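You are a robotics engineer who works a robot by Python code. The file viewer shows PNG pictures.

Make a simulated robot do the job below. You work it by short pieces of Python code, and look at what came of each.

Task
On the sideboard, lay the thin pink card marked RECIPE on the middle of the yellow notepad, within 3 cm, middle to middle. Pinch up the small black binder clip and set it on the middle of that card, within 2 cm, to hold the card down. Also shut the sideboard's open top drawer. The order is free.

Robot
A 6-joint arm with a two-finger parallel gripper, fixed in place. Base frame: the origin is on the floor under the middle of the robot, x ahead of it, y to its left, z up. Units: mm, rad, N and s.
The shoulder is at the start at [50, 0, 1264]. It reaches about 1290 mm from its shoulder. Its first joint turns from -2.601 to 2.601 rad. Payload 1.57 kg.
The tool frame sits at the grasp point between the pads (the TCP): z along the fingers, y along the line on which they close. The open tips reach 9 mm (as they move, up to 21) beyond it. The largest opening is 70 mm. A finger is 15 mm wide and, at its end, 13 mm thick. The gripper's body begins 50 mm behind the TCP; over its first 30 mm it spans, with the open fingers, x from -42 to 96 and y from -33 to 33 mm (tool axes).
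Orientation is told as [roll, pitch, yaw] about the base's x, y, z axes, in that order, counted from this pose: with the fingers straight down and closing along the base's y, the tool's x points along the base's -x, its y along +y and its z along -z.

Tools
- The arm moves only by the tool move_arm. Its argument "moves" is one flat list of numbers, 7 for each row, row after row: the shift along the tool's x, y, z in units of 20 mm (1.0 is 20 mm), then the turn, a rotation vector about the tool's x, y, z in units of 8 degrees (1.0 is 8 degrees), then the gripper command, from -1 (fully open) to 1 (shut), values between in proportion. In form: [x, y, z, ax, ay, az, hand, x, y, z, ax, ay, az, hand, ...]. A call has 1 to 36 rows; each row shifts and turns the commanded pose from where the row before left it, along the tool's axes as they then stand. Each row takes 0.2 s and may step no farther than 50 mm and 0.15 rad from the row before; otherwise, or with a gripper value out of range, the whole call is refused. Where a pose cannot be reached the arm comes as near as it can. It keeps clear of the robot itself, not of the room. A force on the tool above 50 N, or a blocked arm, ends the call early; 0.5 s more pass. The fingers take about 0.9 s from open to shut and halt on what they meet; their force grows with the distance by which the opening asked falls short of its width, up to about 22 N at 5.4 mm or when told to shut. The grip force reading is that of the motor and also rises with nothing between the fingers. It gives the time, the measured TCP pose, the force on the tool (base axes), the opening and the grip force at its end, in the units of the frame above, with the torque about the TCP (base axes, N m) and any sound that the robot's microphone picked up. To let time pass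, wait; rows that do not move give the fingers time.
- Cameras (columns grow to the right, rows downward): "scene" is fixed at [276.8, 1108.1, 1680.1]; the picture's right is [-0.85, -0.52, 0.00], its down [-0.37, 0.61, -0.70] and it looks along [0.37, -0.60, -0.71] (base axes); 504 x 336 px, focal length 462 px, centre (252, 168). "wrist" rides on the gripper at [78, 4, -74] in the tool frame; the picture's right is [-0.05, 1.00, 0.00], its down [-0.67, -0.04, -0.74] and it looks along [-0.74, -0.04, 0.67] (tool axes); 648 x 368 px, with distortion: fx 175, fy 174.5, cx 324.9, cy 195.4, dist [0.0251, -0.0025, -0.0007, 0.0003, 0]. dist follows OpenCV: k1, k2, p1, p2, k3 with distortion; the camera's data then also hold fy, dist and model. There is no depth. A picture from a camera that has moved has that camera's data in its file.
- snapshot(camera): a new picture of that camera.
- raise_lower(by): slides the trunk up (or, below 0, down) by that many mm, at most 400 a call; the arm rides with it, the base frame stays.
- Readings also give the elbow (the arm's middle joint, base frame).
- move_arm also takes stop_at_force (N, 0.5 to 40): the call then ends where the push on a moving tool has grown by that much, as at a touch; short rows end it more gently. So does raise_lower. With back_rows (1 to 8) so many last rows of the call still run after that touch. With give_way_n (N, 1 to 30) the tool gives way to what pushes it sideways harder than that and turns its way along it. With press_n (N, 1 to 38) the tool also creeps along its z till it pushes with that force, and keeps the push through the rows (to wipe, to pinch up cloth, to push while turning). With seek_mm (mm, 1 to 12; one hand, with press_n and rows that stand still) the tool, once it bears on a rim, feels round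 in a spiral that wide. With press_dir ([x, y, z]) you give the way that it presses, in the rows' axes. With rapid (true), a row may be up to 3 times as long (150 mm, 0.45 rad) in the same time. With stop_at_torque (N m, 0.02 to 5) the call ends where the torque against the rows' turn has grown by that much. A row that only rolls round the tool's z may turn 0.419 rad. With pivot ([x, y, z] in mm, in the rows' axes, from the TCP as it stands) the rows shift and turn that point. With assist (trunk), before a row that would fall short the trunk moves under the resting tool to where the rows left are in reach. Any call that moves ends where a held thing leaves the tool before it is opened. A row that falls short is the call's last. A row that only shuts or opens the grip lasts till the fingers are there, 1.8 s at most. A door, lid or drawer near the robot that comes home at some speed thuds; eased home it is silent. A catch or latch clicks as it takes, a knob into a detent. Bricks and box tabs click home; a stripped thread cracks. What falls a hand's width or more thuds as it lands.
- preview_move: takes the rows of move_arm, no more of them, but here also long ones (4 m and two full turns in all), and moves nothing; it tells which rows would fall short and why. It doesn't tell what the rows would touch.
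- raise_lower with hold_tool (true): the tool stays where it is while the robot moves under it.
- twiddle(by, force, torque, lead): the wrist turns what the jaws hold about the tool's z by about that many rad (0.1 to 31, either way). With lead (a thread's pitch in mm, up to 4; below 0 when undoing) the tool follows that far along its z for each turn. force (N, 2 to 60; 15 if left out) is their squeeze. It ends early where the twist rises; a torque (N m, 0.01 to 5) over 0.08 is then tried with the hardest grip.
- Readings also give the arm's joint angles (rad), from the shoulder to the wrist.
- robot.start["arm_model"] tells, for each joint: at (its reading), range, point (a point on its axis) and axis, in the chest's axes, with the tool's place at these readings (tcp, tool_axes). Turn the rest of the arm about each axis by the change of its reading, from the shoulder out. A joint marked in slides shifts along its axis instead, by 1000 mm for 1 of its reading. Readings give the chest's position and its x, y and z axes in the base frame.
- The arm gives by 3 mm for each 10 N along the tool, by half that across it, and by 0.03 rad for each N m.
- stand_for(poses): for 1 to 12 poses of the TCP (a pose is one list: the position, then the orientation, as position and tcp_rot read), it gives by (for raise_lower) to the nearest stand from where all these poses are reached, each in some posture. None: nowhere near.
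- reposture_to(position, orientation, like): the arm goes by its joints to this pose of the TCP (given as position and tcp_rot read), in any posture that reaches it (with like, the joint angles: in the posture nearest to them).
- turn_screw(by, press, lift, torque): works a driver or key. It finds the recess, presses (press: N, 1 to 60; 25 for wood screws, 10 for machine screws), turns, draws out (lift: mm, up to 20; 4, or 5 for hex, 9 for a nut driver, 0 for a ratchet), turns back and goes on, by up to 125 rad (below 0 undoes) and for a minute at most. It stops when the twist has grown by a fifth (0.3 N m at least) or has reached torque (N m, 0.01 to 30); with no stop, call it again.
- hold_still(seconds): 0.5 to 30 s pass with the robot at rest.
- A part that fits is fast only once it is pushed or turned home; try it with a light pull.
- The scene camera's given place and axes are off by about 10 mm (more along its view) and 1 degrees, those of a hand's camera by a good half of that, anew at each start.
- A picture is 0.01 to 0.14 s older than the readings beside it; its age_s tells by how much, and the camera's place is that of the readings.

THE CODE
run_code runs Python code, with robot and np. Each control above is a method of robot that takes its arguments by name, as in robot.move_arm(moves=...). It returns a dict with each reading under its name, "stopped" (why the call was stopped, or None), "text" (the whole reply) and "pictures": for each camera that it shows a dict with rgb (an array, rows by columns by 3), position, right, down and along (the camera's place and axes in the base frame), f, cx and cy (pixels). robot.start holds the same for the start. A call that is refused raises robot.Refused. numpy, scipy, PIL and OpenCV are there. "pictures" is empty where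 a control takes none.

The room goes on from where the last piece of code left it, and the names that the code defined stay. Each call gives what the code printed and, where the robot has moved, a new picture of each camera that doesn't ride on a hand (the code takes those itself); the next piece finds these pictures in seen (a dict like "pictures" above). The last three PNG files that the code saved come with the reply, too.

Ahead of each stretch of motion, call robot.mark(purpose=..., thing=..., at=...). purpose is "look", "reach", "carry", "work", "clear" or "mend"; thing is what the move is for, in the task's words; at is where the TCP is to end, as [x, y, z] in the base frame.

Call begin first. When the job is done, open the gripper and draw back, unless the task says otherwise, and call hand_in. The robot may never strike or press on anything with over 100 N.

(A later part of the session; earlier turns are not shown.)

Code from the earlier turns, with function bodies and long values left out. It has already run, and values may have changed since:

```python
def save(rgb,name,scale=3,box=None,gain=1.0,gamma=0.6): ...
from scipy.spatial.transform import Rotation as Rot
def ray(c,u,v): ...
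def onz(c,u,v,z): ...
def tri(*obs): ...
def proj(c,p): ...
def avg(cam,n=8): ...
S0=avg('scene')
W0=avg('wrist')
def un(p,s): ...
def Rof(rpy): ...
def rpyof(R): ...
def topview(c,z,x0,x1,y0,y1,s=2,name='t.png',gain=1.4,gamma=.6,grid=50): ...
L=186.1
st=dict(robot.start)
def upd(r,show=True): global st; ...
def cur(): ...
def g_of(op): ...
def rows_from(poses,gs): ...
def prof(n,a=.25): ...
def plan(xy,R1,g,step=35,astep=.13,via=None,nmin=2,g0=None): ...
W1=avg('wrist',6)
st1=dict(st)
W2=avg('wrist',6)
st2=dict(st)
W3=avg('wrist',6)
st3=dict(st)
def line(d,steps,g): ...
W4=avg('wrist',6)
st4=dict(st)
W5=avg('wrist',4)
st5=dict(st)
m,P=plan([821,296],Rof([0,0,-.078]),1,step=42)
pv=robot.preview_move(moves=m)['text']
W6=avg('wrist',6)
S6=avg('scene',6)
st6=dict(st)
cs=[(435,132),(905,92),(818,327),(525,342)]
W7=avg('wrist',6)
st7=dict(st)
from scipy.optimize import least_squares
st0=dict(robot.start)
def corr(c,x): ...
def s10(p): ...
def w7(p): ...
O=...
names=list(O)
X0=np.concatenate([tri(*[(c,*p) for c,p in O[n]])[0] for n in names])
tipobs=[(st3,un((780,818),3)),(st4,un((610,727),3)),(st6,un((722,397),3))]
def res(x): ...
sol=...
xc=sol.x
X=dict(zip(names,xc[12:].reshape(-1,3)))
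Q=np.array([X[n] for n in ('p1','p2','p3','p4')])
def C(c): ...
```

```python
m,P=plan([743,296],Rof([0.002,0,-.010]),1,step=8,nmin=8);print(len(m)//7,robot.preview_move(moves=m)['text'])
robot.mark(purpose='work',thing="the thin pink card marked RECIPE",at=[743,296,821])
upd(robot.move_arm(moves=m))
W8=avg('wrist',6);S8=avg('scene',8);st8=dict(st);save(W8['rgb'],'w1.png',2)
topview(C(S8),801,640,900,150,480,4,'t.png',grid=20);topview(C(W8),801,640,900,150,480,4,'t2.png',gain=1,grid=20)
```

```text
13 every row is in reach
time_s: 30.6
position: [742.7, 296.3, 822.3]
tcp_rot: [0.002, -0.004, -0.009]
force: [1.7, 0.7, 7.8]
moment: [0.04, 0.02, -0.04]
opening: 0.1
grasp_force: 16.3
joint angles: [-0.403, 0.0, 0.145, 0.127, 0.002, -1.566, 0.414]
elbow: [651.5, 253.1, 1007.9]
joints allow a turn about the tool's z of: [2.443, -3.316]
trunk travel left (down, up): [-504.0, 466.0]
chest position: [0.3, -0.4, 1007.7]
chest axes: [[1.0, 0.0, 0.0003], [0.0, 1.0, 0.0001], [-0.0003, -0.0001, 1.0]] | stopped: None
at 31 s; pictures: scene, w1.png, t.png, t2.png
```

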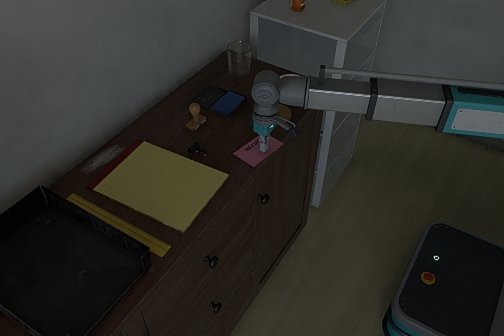

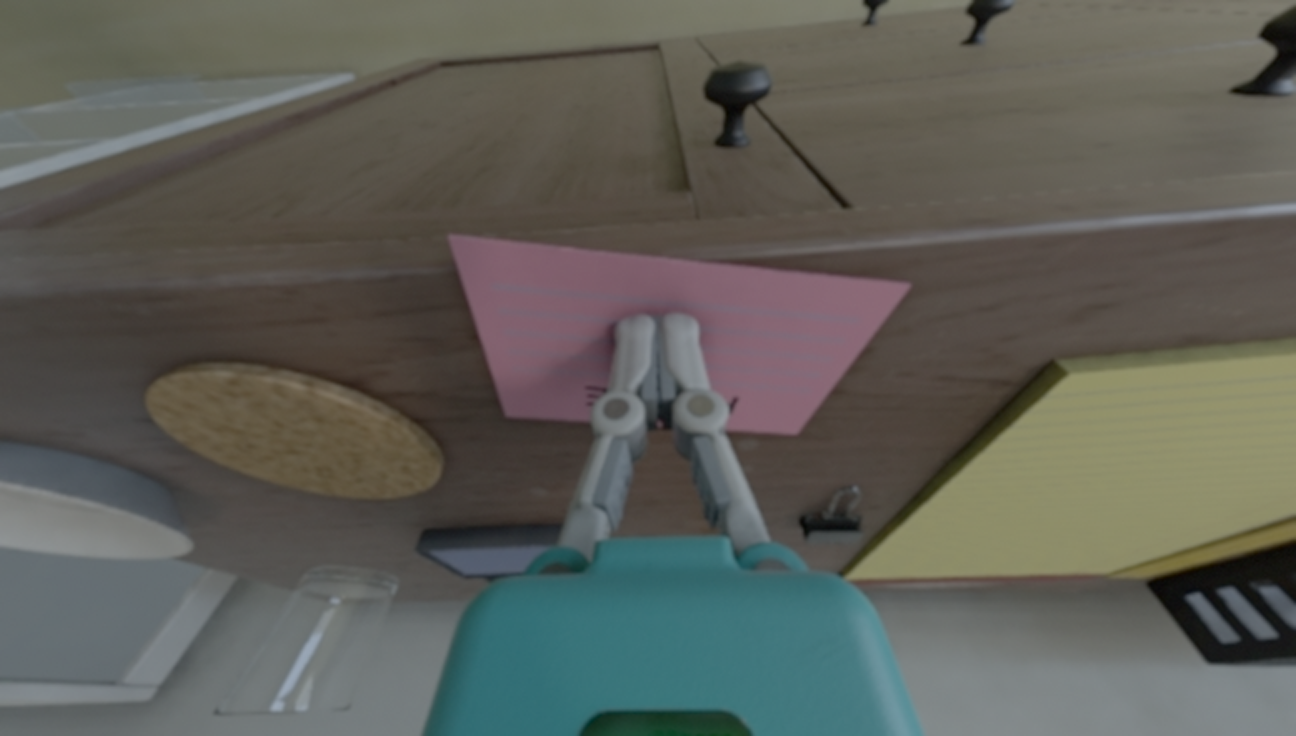

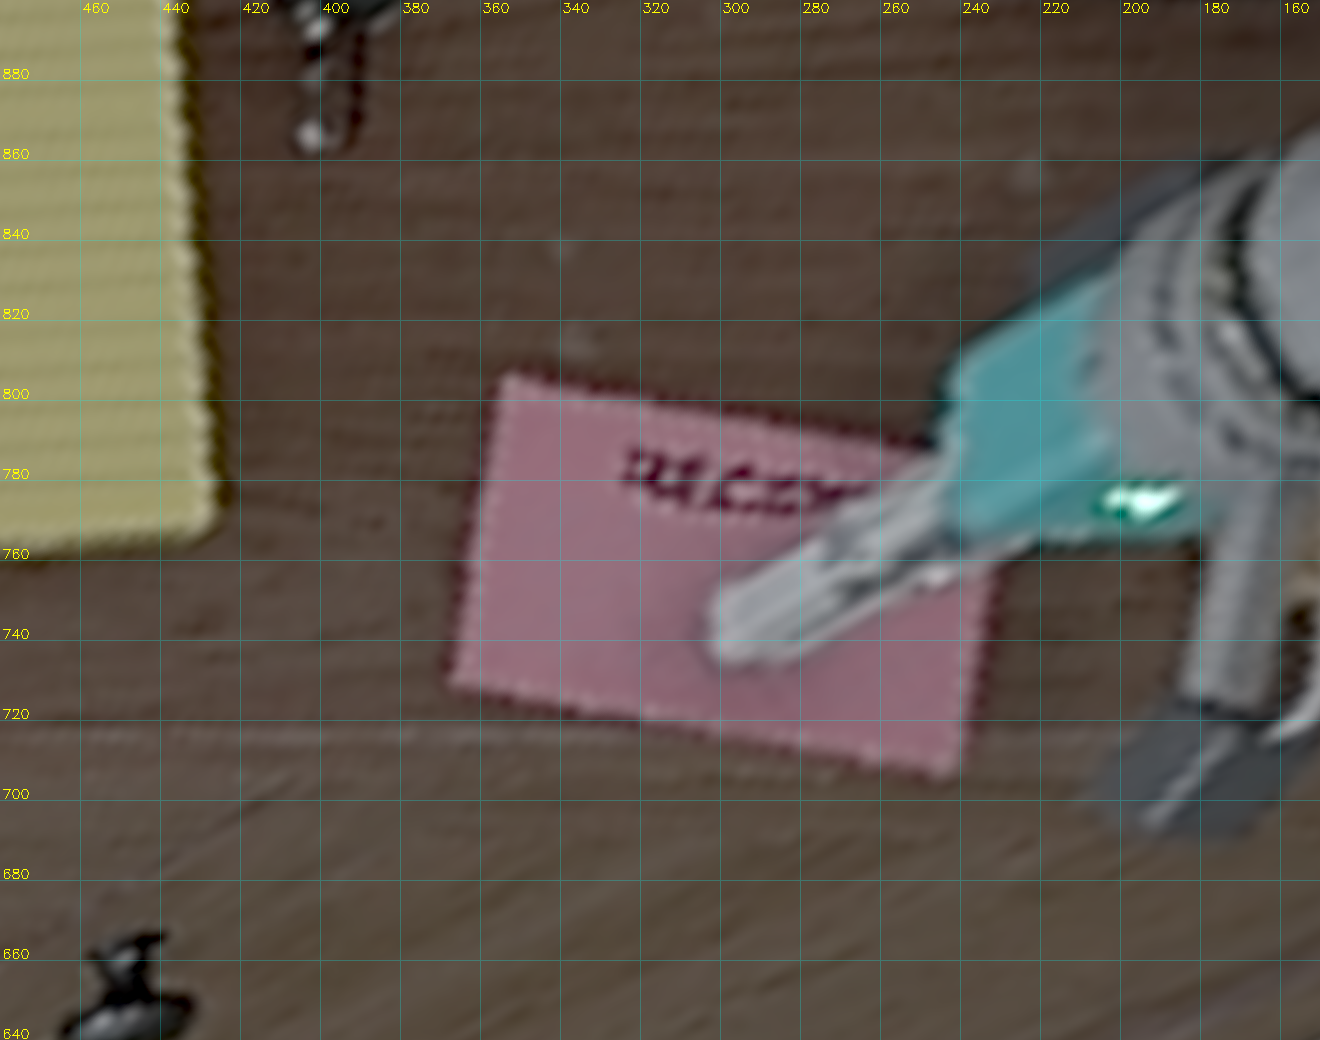

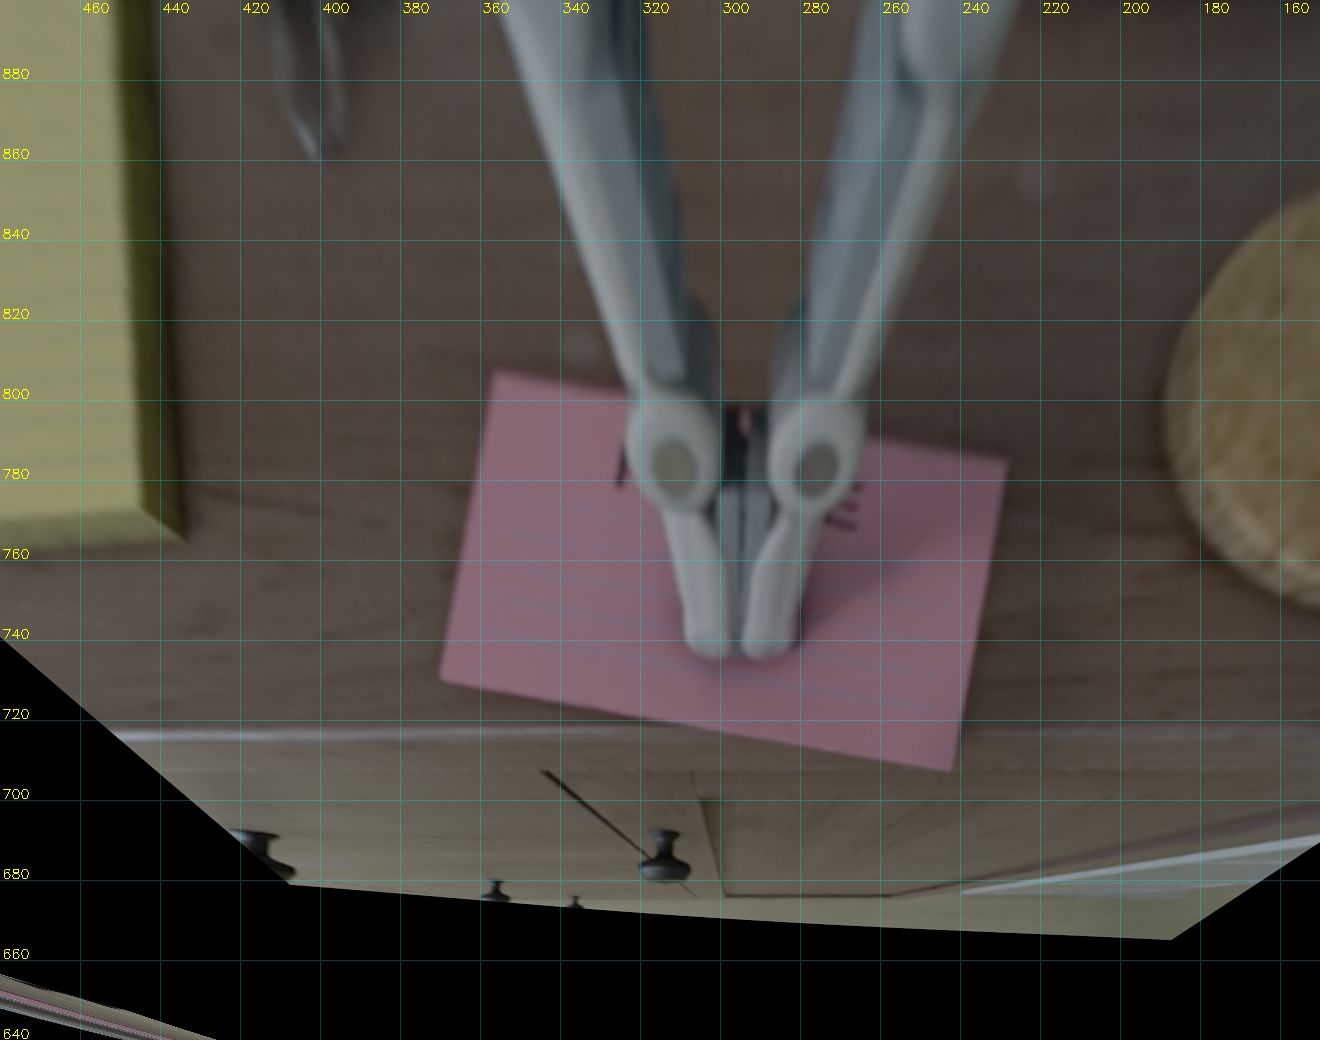

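```python
robot.mark(purpose='mend',thing="the thin pink card marked RECIPE",at=[783,306,822])
upd(robot.raise_lower(by=9),False);print(st['position'],st['force'])
m,P=plan([783,306],None,1,step=14);upd(robot.move_arm(moves=m),False);print(st['position'],st['force'])
upd(robot.raise_lower(by=-12,stop_at_force=2))
W9=avg('wrist',4);st9=dict(st)
topview(C(W9),801,660,860,200,420,4,'t2.png',gain=1,grid=20)
```

```text
[743.9, 297.3, 830.5] [1.2, -0.7, 0.0]
[782.2, 305.2, 830.2] [-0.8, 0.5, -0.3]
time_s: 33.8
position: [782.9, 302.9, 822.0]
tcp_rot: [0.0, -0.002, -0.009]
force: [0.3, 0.0, 4.9]
moment: [0.02, 0.01, 0.02]
opening: 0.1
grasp_force: 16.3
joint angles: [-0.394, 0.0, 0.166, 0.147, 0.0, -1.567, 0.401]
elbow: [688.7, 266.3, 1005.4]
trunk travel left (down, up): [-504.0, 466.0]
chest position: [-0.5, 0.9, 1009.0]
chest axes: [[1.0, 0.0, 0.0002], [0.0, 1.0, 0.0001], [-0.0002, -0.0001, 1.0]]
stopped: the force on the tool changed by as much as was asked; the commanded pose is now the measured one | stopped: the force on the tool changed by as much as was asked; the commanded pose is now the measured one
at 34 s; pictures: scene, t2.png
```

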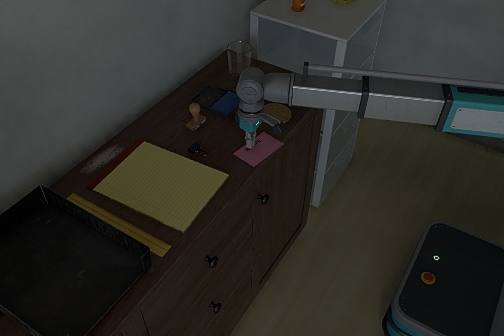

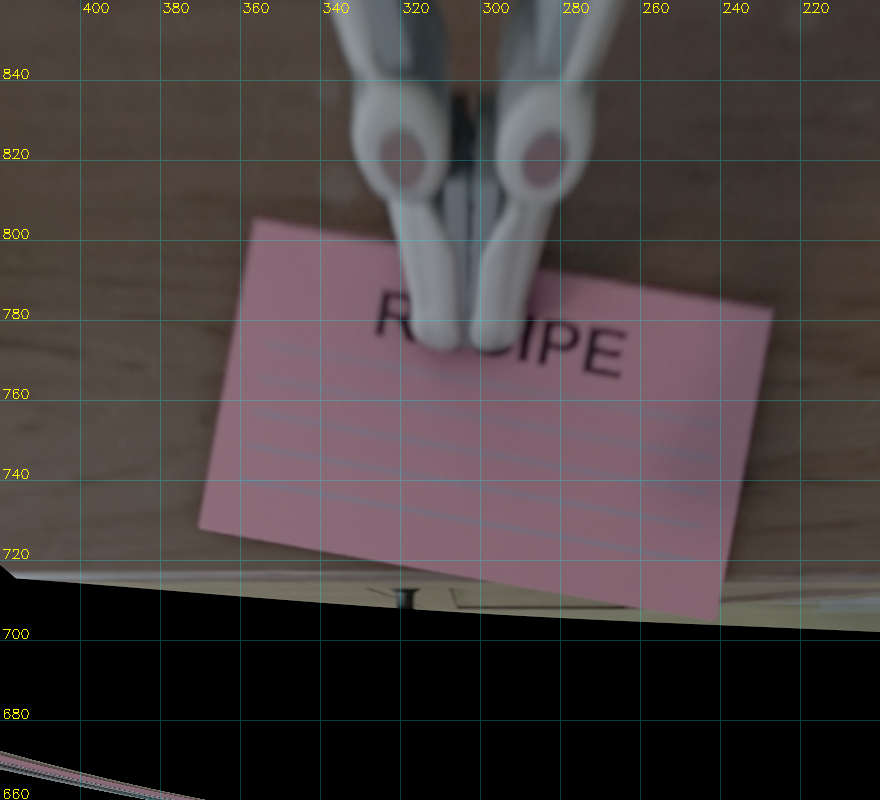

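```python
robot.mark(purpose='work',thing="the thin pink card marked RECIPE",at=[757,303,822])
m,P=plan([756.5,303],Rof([0,0,.02]),1,step=5);upd(robot.move_arm(moves=m))
W10=avg('wrist',4);st10=dict(st)
topview(C(W10),801,660,860,200,420,4,'t2.png',gain=1,grid=20);save(W10['rgb'],'w1.png',2)
```

```text
time_s: 35.7
position: [754.7, 304.5, 822.4]
tcp_rot: [-0.003, -0.004, 0.013]
force: [1.3, 0.0, 6.7]
moment: [0.03, -0.04, 0.0]
opening: 0.1
grasp_force: 15.6
joint angles: [-0.408, 0.0, 0.154, 0.134, -0.002, -1.569, 0.393]
elbow: [659.8, 263.6, 1009.6]
joints allow a turn about the tool's z of: [2.618, -3.316]
trunk travel left (down, up): [-504.0, 466.0]
chest position: [-0.5, 0.9, 1009.0]
chest axes: [[1.0, 0.0, 0.0002], [0.0, 1.0, 0.0001], [-0.0002, -0.0001, 1.0]] | stopped: None
at 36 s; pictures: scene, t2.png, w1.png
```

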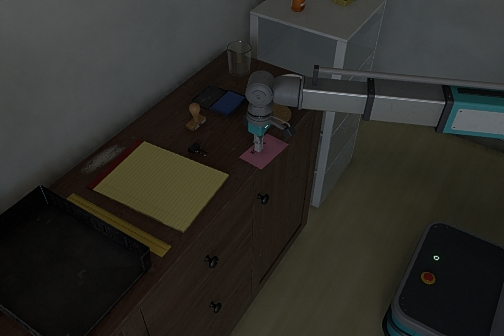

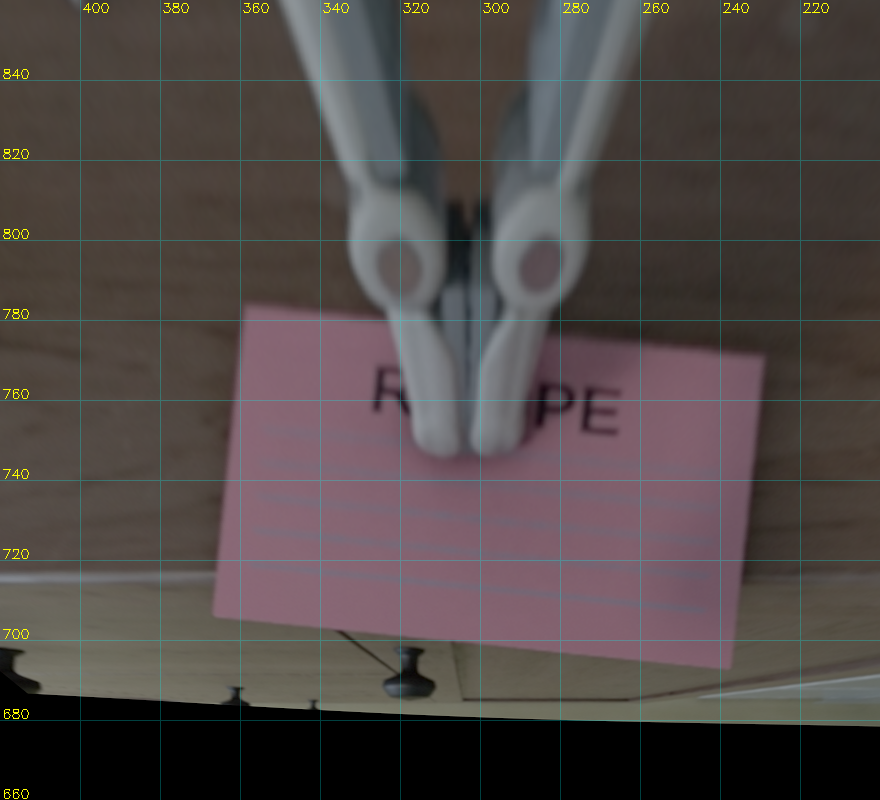

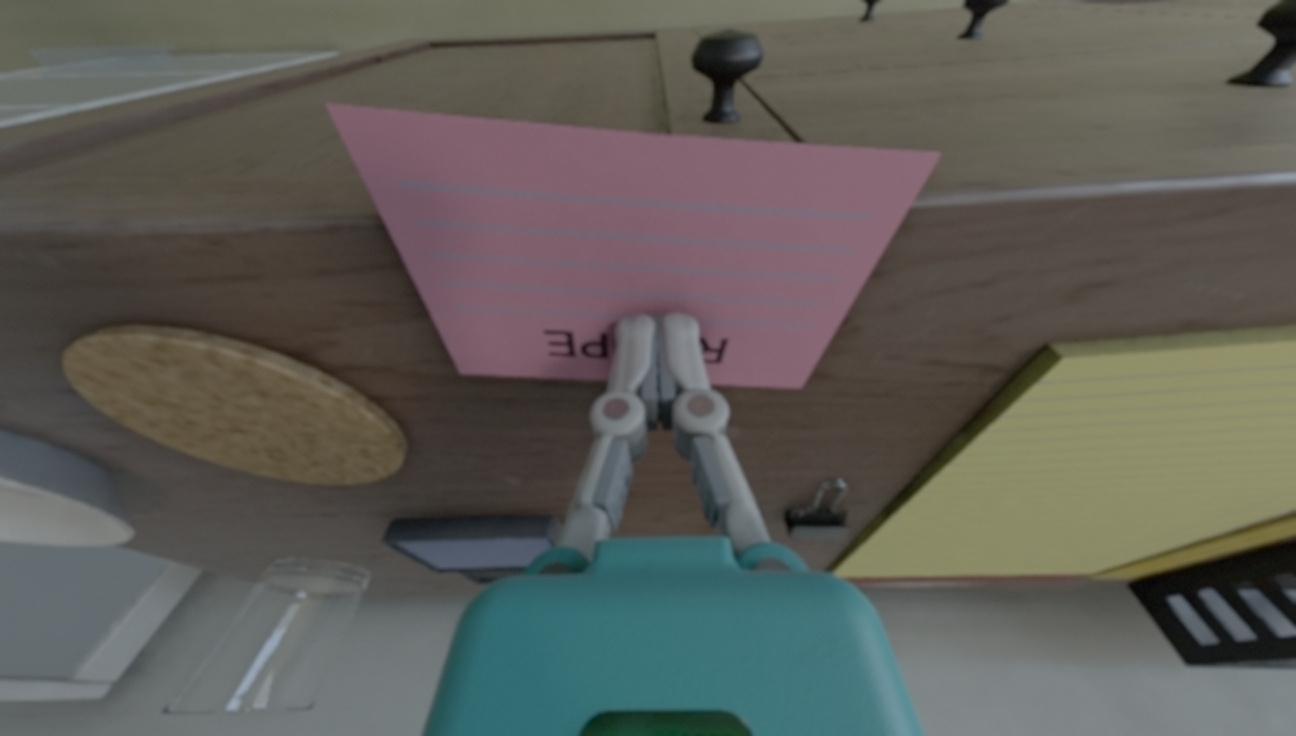

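```python
robot.mark(purpose='work',thing="the thin pink card marked RECIPE",at=[740.5,304.5,822])
m,P=plan([740.5,304.5],Rof([-0.003,-.002,.02]),1,step=5);upd(robot.move_arm(moves=m))
W11=avg('wrist',4);st11=dict(st)
topview(C(W11),801,660,860,200,420,4,'t2.png',gain=1,grid=20)
```

```text
time_s: 36.8
position: [741.1, 304.4, 821.3]
tcp_rot: [0.005, -0.001, 0.025]
force: [2.2, -0.2, 6.6]
moment: [0.0, -0.11, 0.03]
opening: 0.1
grasp_force: 16.1
joint angles: [-0.414, 0.0, 0.147, 0.127, 0.003, -1.567, 0.389]
elbow: [649.6, 261.9, 1007.7]
joints allow a turn about the tool's z of: [2.618, -3.316]
trunk travel left (down, up): [-504.0, 466.0]
chest position: [-0.5, 0.9, 1009.0]
chest axes: [[1.0, 0.0, 0.0002], [0.0, 1.0, 0.0002], [-0.0002, -0.0002, 1.0]] | stopped: None
at 37 s; pictures: scene, t2.png
```

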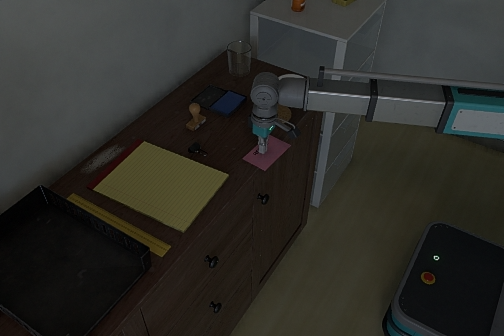

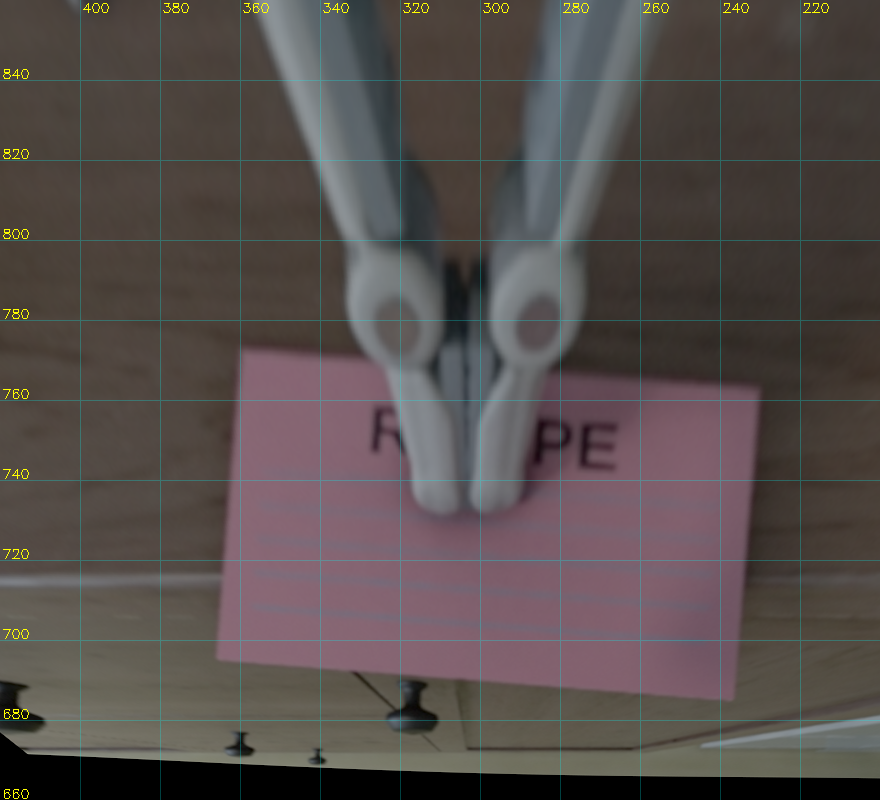

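```python
def Rside(yaw,tilt):
    return Rot.from_euler('z',yaw).as_matrix()@Rot.from_euler('y',tilt).as_matrix()@np.array([[0,0,1.],[-1,0,0],[0,-1,0]])
def ik(p,R):
    Cc=p-L*R[:,2];a=np.arctan2(Cc[1],Cc[0]-50);r=np.hypot(Cc[1],Cc[0]-50)
    z=Rot.from_euler('z',-a).as_matrix()@R[:,2]
    return np.round([-a,r,np.arctan2(z[1],-z[2]),-np.arccos(z[0])],2)
robot.mark(purpose='reach',thing="the thin pink card marked RECIPE",at=[689,301,802])
upd(robot.raise_lower(by=14),False);print(st['position'],st['force'])
W12=avg('wrist',4)
topview(C(W12),801,660,860,200,420,4,'t2.png',gain=1,grid=20)
Rg=Rside(-.06,0)
m,P=plan([655,303],Rg,g_of(28),step=42,g0=1)
print([ik(*p).tolist() for p in P]);pv=robot.preview_move(moves=m)['text'];print(len(m)//7,pv)
if pv.startswith('every'):
    upd(robot.move_arm(moves=m))
    S12=avg('scene',6);save(S12['rgb'],'s.png',3,gain=1.4)
```

```text
[740.8, 303.8, 837.1] [0.0, -0.4, -0.7]
[[-0.41, 754.4, 0.01, -1.57], [-0.41, 753.06, -0.0, -1.57], [-0.42, 749.04, -0.03, -1.56], [-0.42, 742.34, -0.07, -1.54], [-0.43, 733.0, -0.13, -1.51], [-0.44, 721.03, -0.21, -1.48], [-0.45, 706.47, -0.3, -1.43], [-0.46, 691.99, -0.39, -1.38], [-0.47, 677.61, -0.48, -1.33], [-0.48, 663.32, -0.57, -1.27], [-0.49, 649.13, -0.66, -1.22], [-0.51, 635.05, -0.75, -1.16], [-0.52, 621.09, -0.84, -1.1], [-0.54, 607.25, -0.93, -1.05], [-0.55, 593.54, -1.02, -0.99], [-0.57, 579.98, -1.12, -0.93], [-0.58, 566.57, -1.22, -0.88], [-0.6, 553.32, -1.32, -0.82], [-0.62, 542.61, -1.41, -0.78], [-0.63, 534.37, -1.48, -0.74], [-0.64, 528.53, -1.53, -0.72], [-0.64, 525.04, -1.56, -0.71], [-0.64, 523.88, -1.57, -0.7]]
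22 every row is in reach
time_s: 42.4
position: [654.9, 303.8, 1022.5]
tcp_rot: [-1.567, 0.007, 1.513]
force: [-0.3, 0.6, -0.3]
moment: [0.0, -0.01, 0.01]
opening: 28.3
grasp_force: 0.0
joint angles: [-0.642, 0.0, 0.031, 0.014, -1.566, -0.7, -0.01]
elbow: [391.7, 256.1, 1023.1]
joints allow a turn about the tool's z of: [2.967, -2.967]
trunk travel left (down, up): [-518.0, 452.0]
chest position: [-1.1, -0.3, 1023.5]
chest axes: [[1.0, 0.0, 0.0], [0.0, 1.0, 0.0], [0.0, 0.0, 1.0]] | stopped: None
at 42 s; pictures: scene, t2.png, s.png
```

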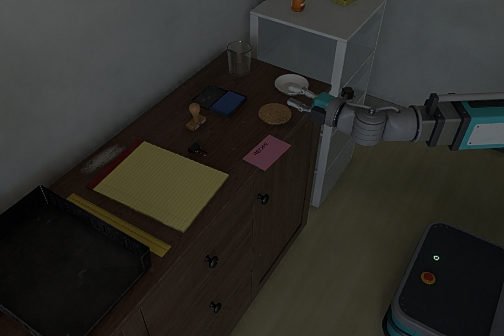

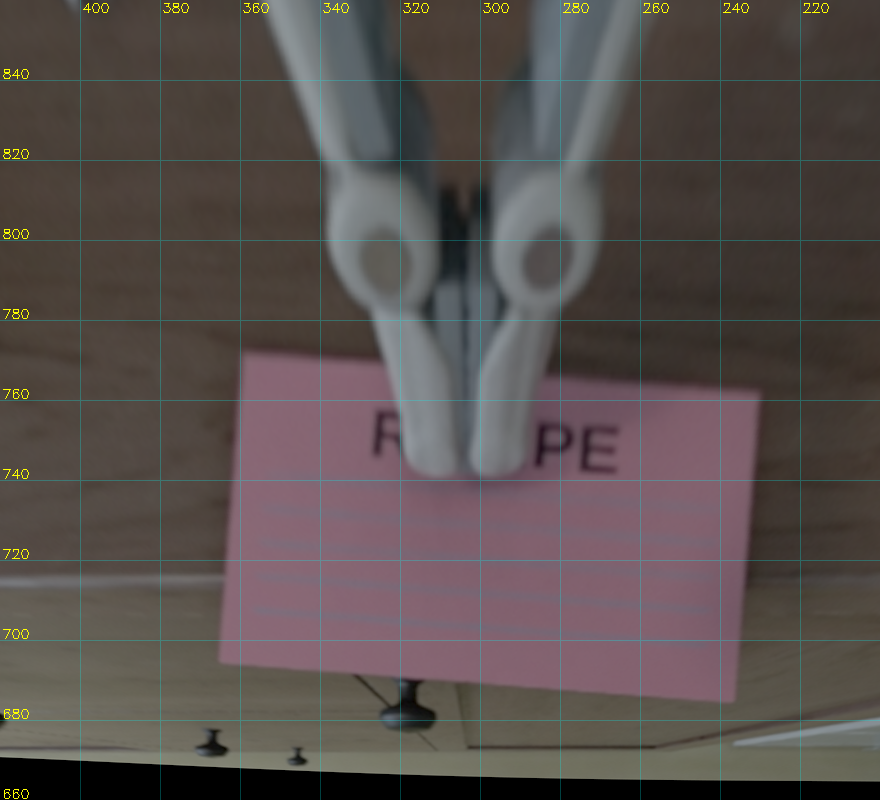

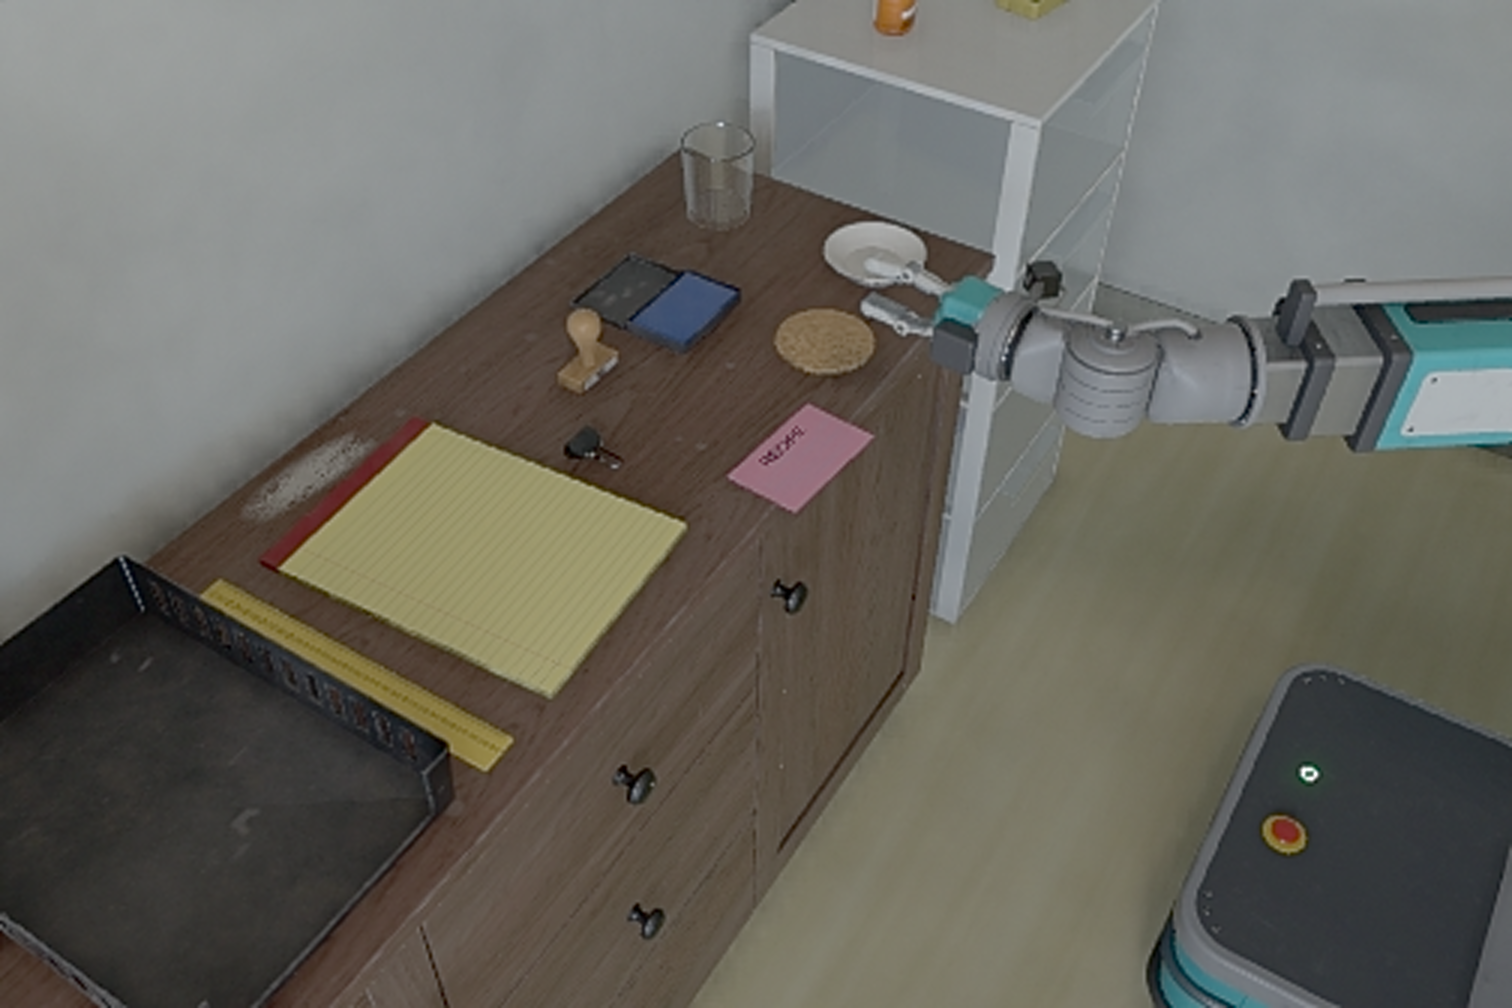

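```python
W13=avg('wrist',4);st13=dict(st)
upd(robot.raise_lower(by=-220))
W14=avg('wrist',6);st14=dict(st);S14=avg('scene',6)
save(W13['rgb'],'w0.png',2);save(W14['rgb'],'w1.png',2);save(S14['rgb'],'s.png',6,box=(200,100,400,240),gain=1.4)
```

```text
time_s: 45.2
position: [655.7, 304.3, 801.2]
tcp_rot: [-1.571, 0.007, 1.513]
force: [-0.1, 0.2, -0.2]
moment: [-0.01, -0.01, -0.02]
opening: 28.3
grasp_force: 0.1
joint angles: [-0.642, 0.0, 0.031, 0.014, -1.571, -0.7, -0.005]
elbow: [391.4, 252.2, 804.2]
trunk travel left (down, up): [-298.0, 672.0]
chest position: [-0.6, 0.5, 801.2]
chest axes: [[1.0, 0.0, -0.0001], [0.0, 1.0, -0.0001], [0.0001, 0.0001, 1.0]] | stopped: None
at 45 s; pictures: scene, w0.png, w1.png, s.png
```

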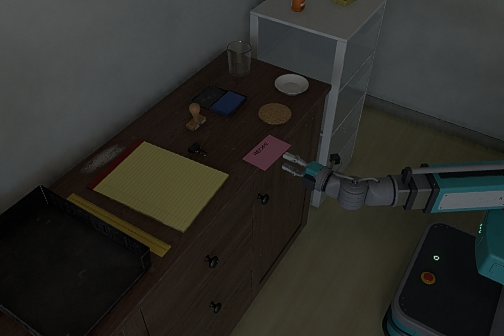

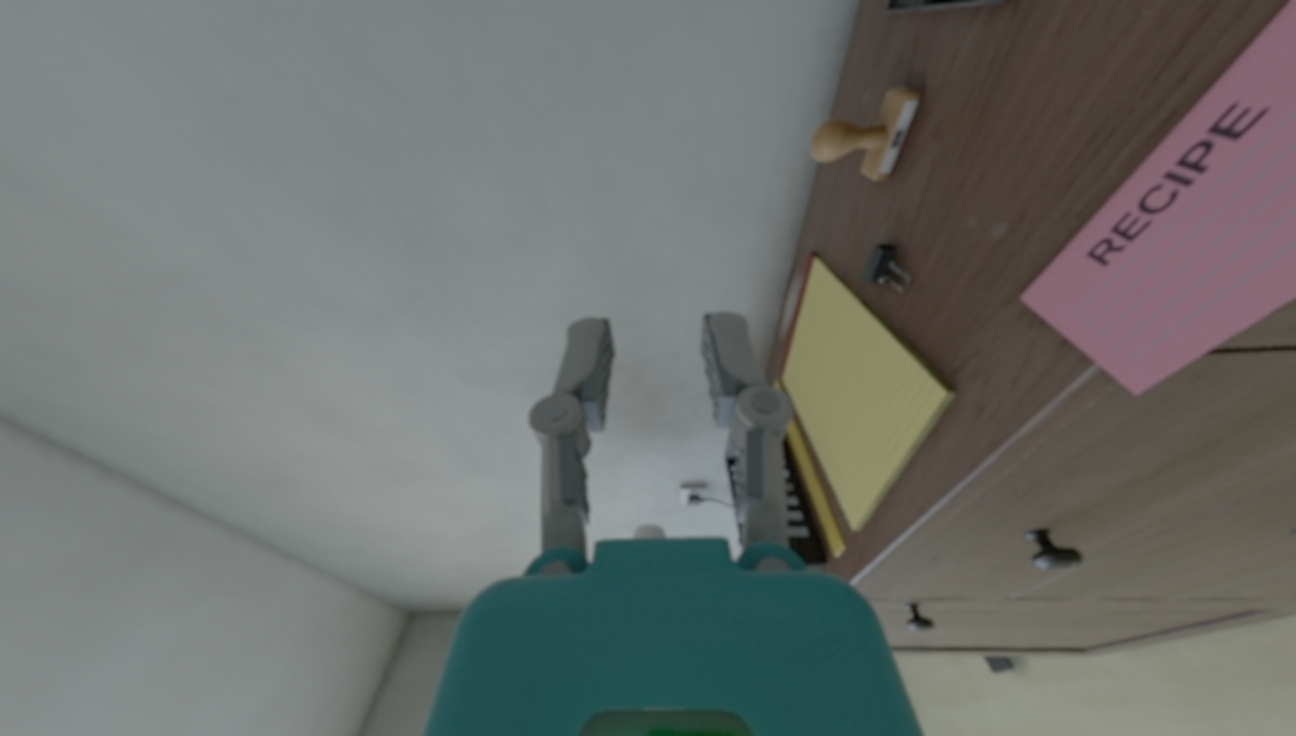

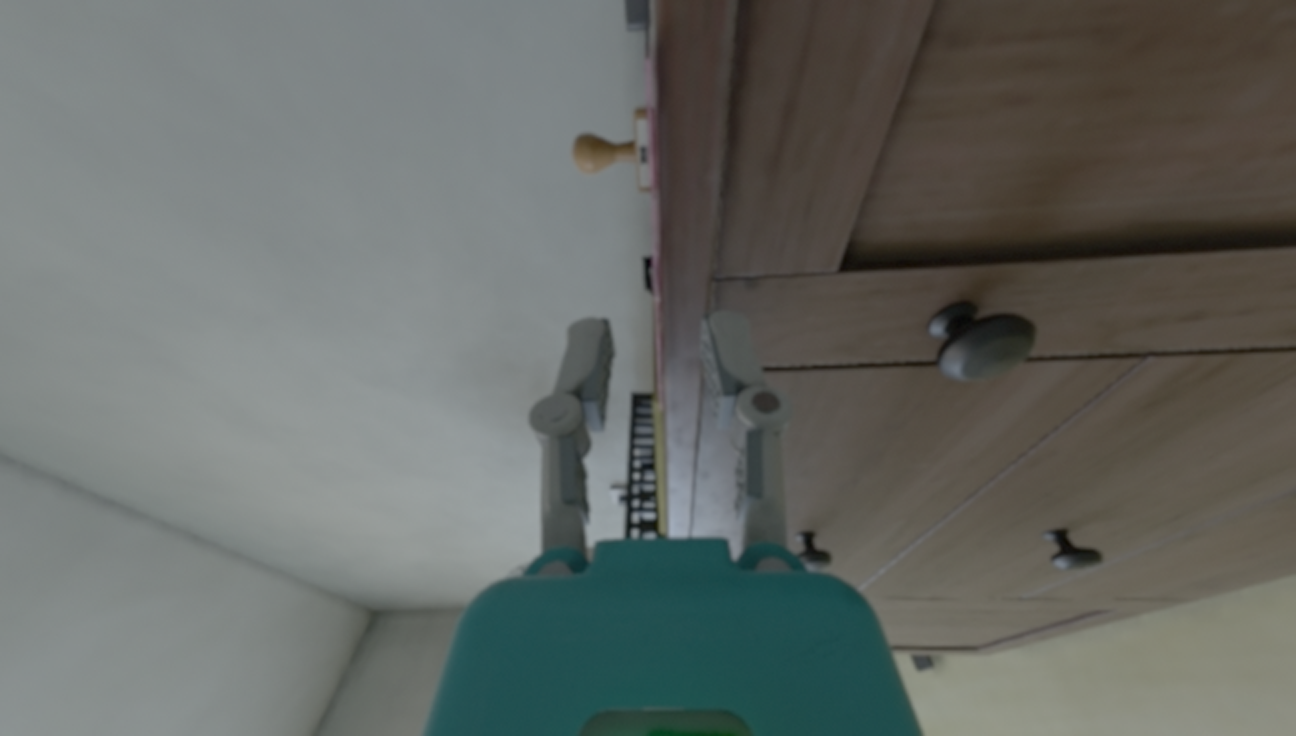

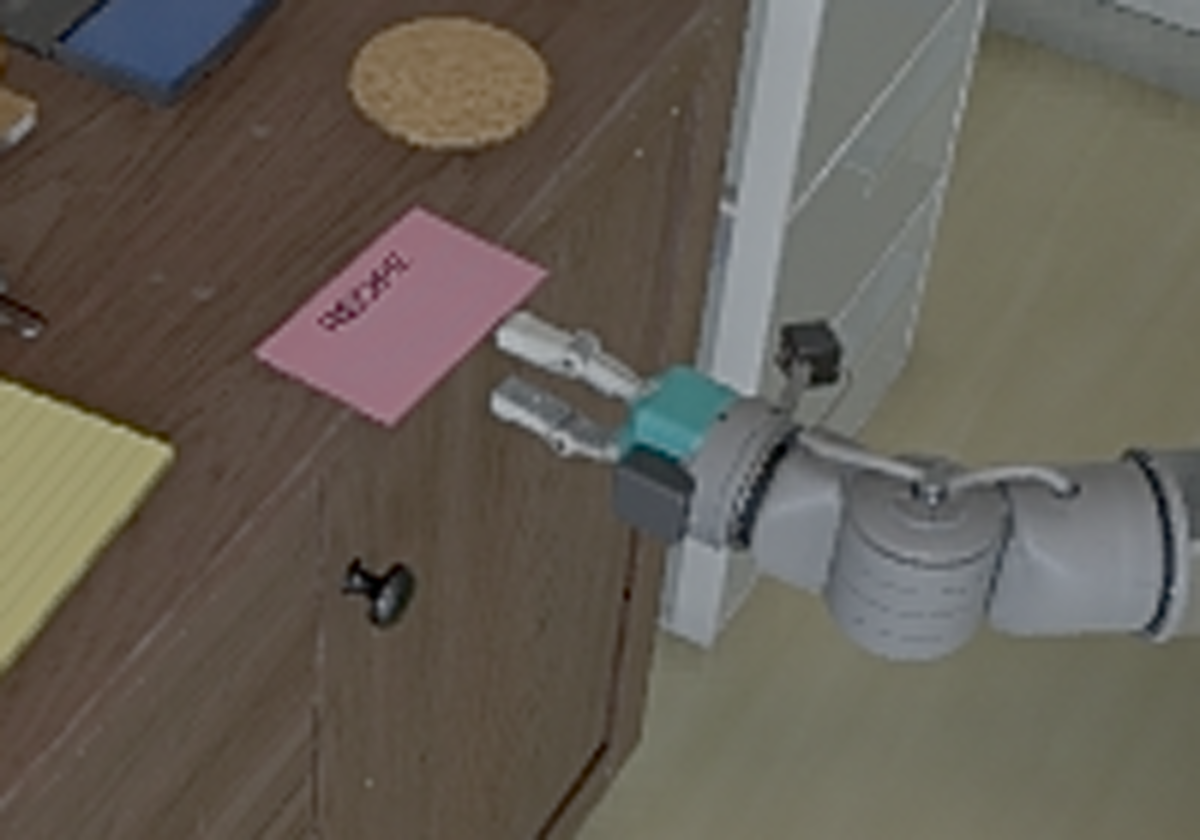

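```python
m,P=plan([688,301.5],None,g_of(28),step=7)
upd(robot.move_arm(moves=m,stop_at_force=5),False);print(st['position'],st['force'],st['stopped'])
if st['stopped'] is None:
    m=sum([[0,0,0,0,0,0,g] for g in (g_of(20),g_of(12),1,1,1)],[])
    upd(robot.move_arm(moves=m))
W15=avg('wrist',4);st15=dict(st);S15=avg('scene',6)
save(W15['rgb'],'w1.png',2);save(S15['rgb'],'s.png',6,box=(200,100,400,240),gain=1.4)
```

```text
[688.0, 301.4, 802.6] [1.0, -0.2, -0.6] None
time_s: 49.0
position: [688.1, 301.5, 802.8]
tcp_rot: [-1.569, 0.007, 1.513]
force: [0.4, 0.6, -0.6]
mean force: [0.01, -0.12, 0.21]
moment: [0.01, -0.03, -0.03]
opening: 2.2
grasp_force: 19.2
joint angles: [-0.604, 0.0, 0.042, 0.026, -1.569, -0.661, -0.005]
elbow: [419.5, 254.8, 804.5]
joints allow a turn about the tool's z of: [2.967, -2.967]
trunk travel left (down, up): [-298.0, 672.0]
chest position: [0.6, 1.1, 803.3]
chest axes: [[1.0, 0.0, -0.0001], [0.0, 1.0, 0.0], [0.0001, 0.0, 1.0]] | stopped: None
at 49 s; pictures: scene, w1.png, s.png
```

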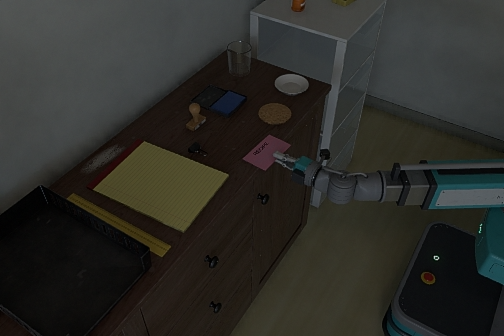

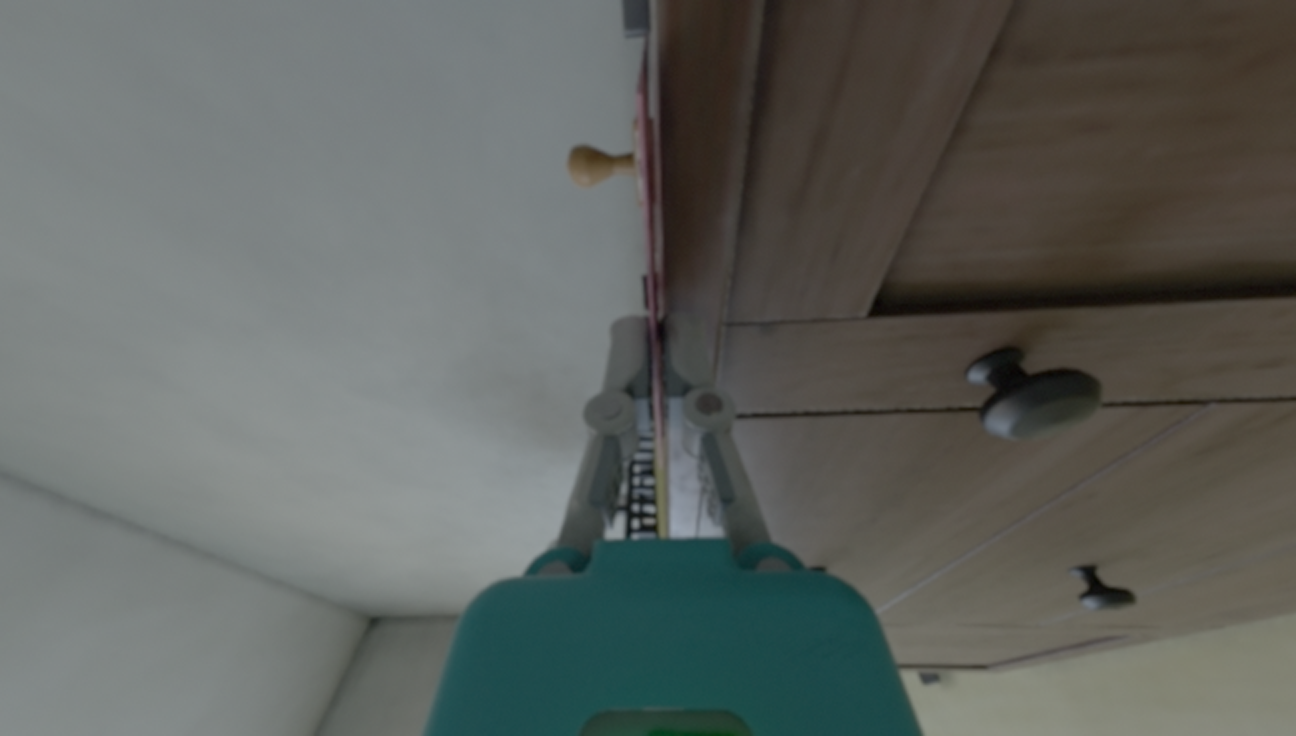

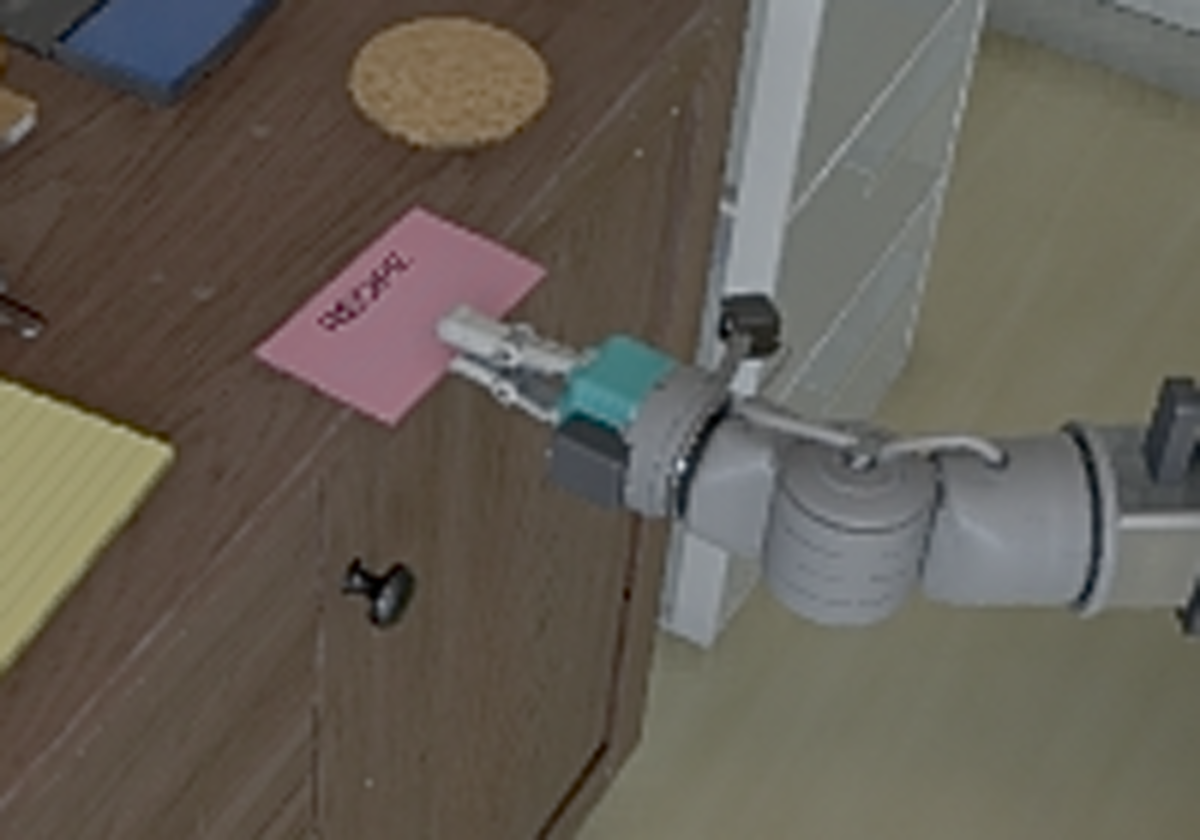

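```python
th=np.radians(40);Rp=Rside(.07,th)
far=np.array([902,548.3])+38*np.array([np.cos(.07),np.sin(.07)])
txy=far-78*Rp[:2,2]-1*Rp[:2,0];tz=809.5+78*np.sin(th);print(txy,tz,tz+L*np.sin(th))
robot.mark(purpose='carry',thing="the thin pink card marked RECIPE",at=[float(txy[0]),float(txy[1]),float(tz)])
upd(robot.raise_lower(by=float(tz+L*np.sin(th)+20-803)),False);print(st['position'],st['opening'],st['stopped'])
m,P=plan(txy,Rp,1,step=32);pv=robot.preview_move(moves=m)['text'];print(len(m)//7,pv,P[-1][0])
if pv.startswith('every') and st['opening']>1 and st['stopped'] is None:
    upd(robot.move_arm(moves=m))
W16=avg('wrist',4);st16=dict(st);S16=avg('scene',6)
save(W16['rgb'],'w1.png',2);save(S16['rgb'],'s.png',6,box=(70,110,270,250),gain=1.4)
p,R=cur()
for cx,cz in ((64.5,2),(-62.5,2),(-62.5,78),(64.5,78)): print((p+R@[cx,0,cz]).round(1),((proj(C(S16),p+R@[cx,0,cz])-[70,110]+.5)*6).round())
```

```text
[880.23185993 547.7761915 ] 859.63743355555 979.260207718215
[687.5, 301.3, 999.7] 2.2 None
15 every row is in reach [880.23185993 547.7761915  880.41151388]
time_s: 54.9
position: [881.8, 547.9, 878.1]
tcp_rot: [-0.878, -0.003, 1.645]
force: [-0.4, 0.9, 0.0]
moment: [-0.01, 0.03, 0.0]
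opening: 2.2
grasp_force: 18.5
joint angles: [-0.661, 0.0, 0.204, 0.188, -0.59, -0.876, -0.763]
elbow: [657.8, 476.5, 998.7]
joints allow a turn about the tool's z of: [3.665, -2.094]
trunk travel left (down, up): [-494.0, 476.0]
chest position: [0.1, -0.7, 998.7]
chest axes: [[1.0, 0.0, -0.0001], [0.0, 1.0, -0.0001], [0.0001, 0.0001, 1.0]] | stopped: None
[888.1 483.7 876.6] [643. 235.]
[878.7 610.3 877. ] [459. 426.]
[937.  614.8 828.5] [363. 457.]
[946.4 488.2 828.1] [545. 273.]
at 55 s; pictures: scene, w1.png, s.png
```

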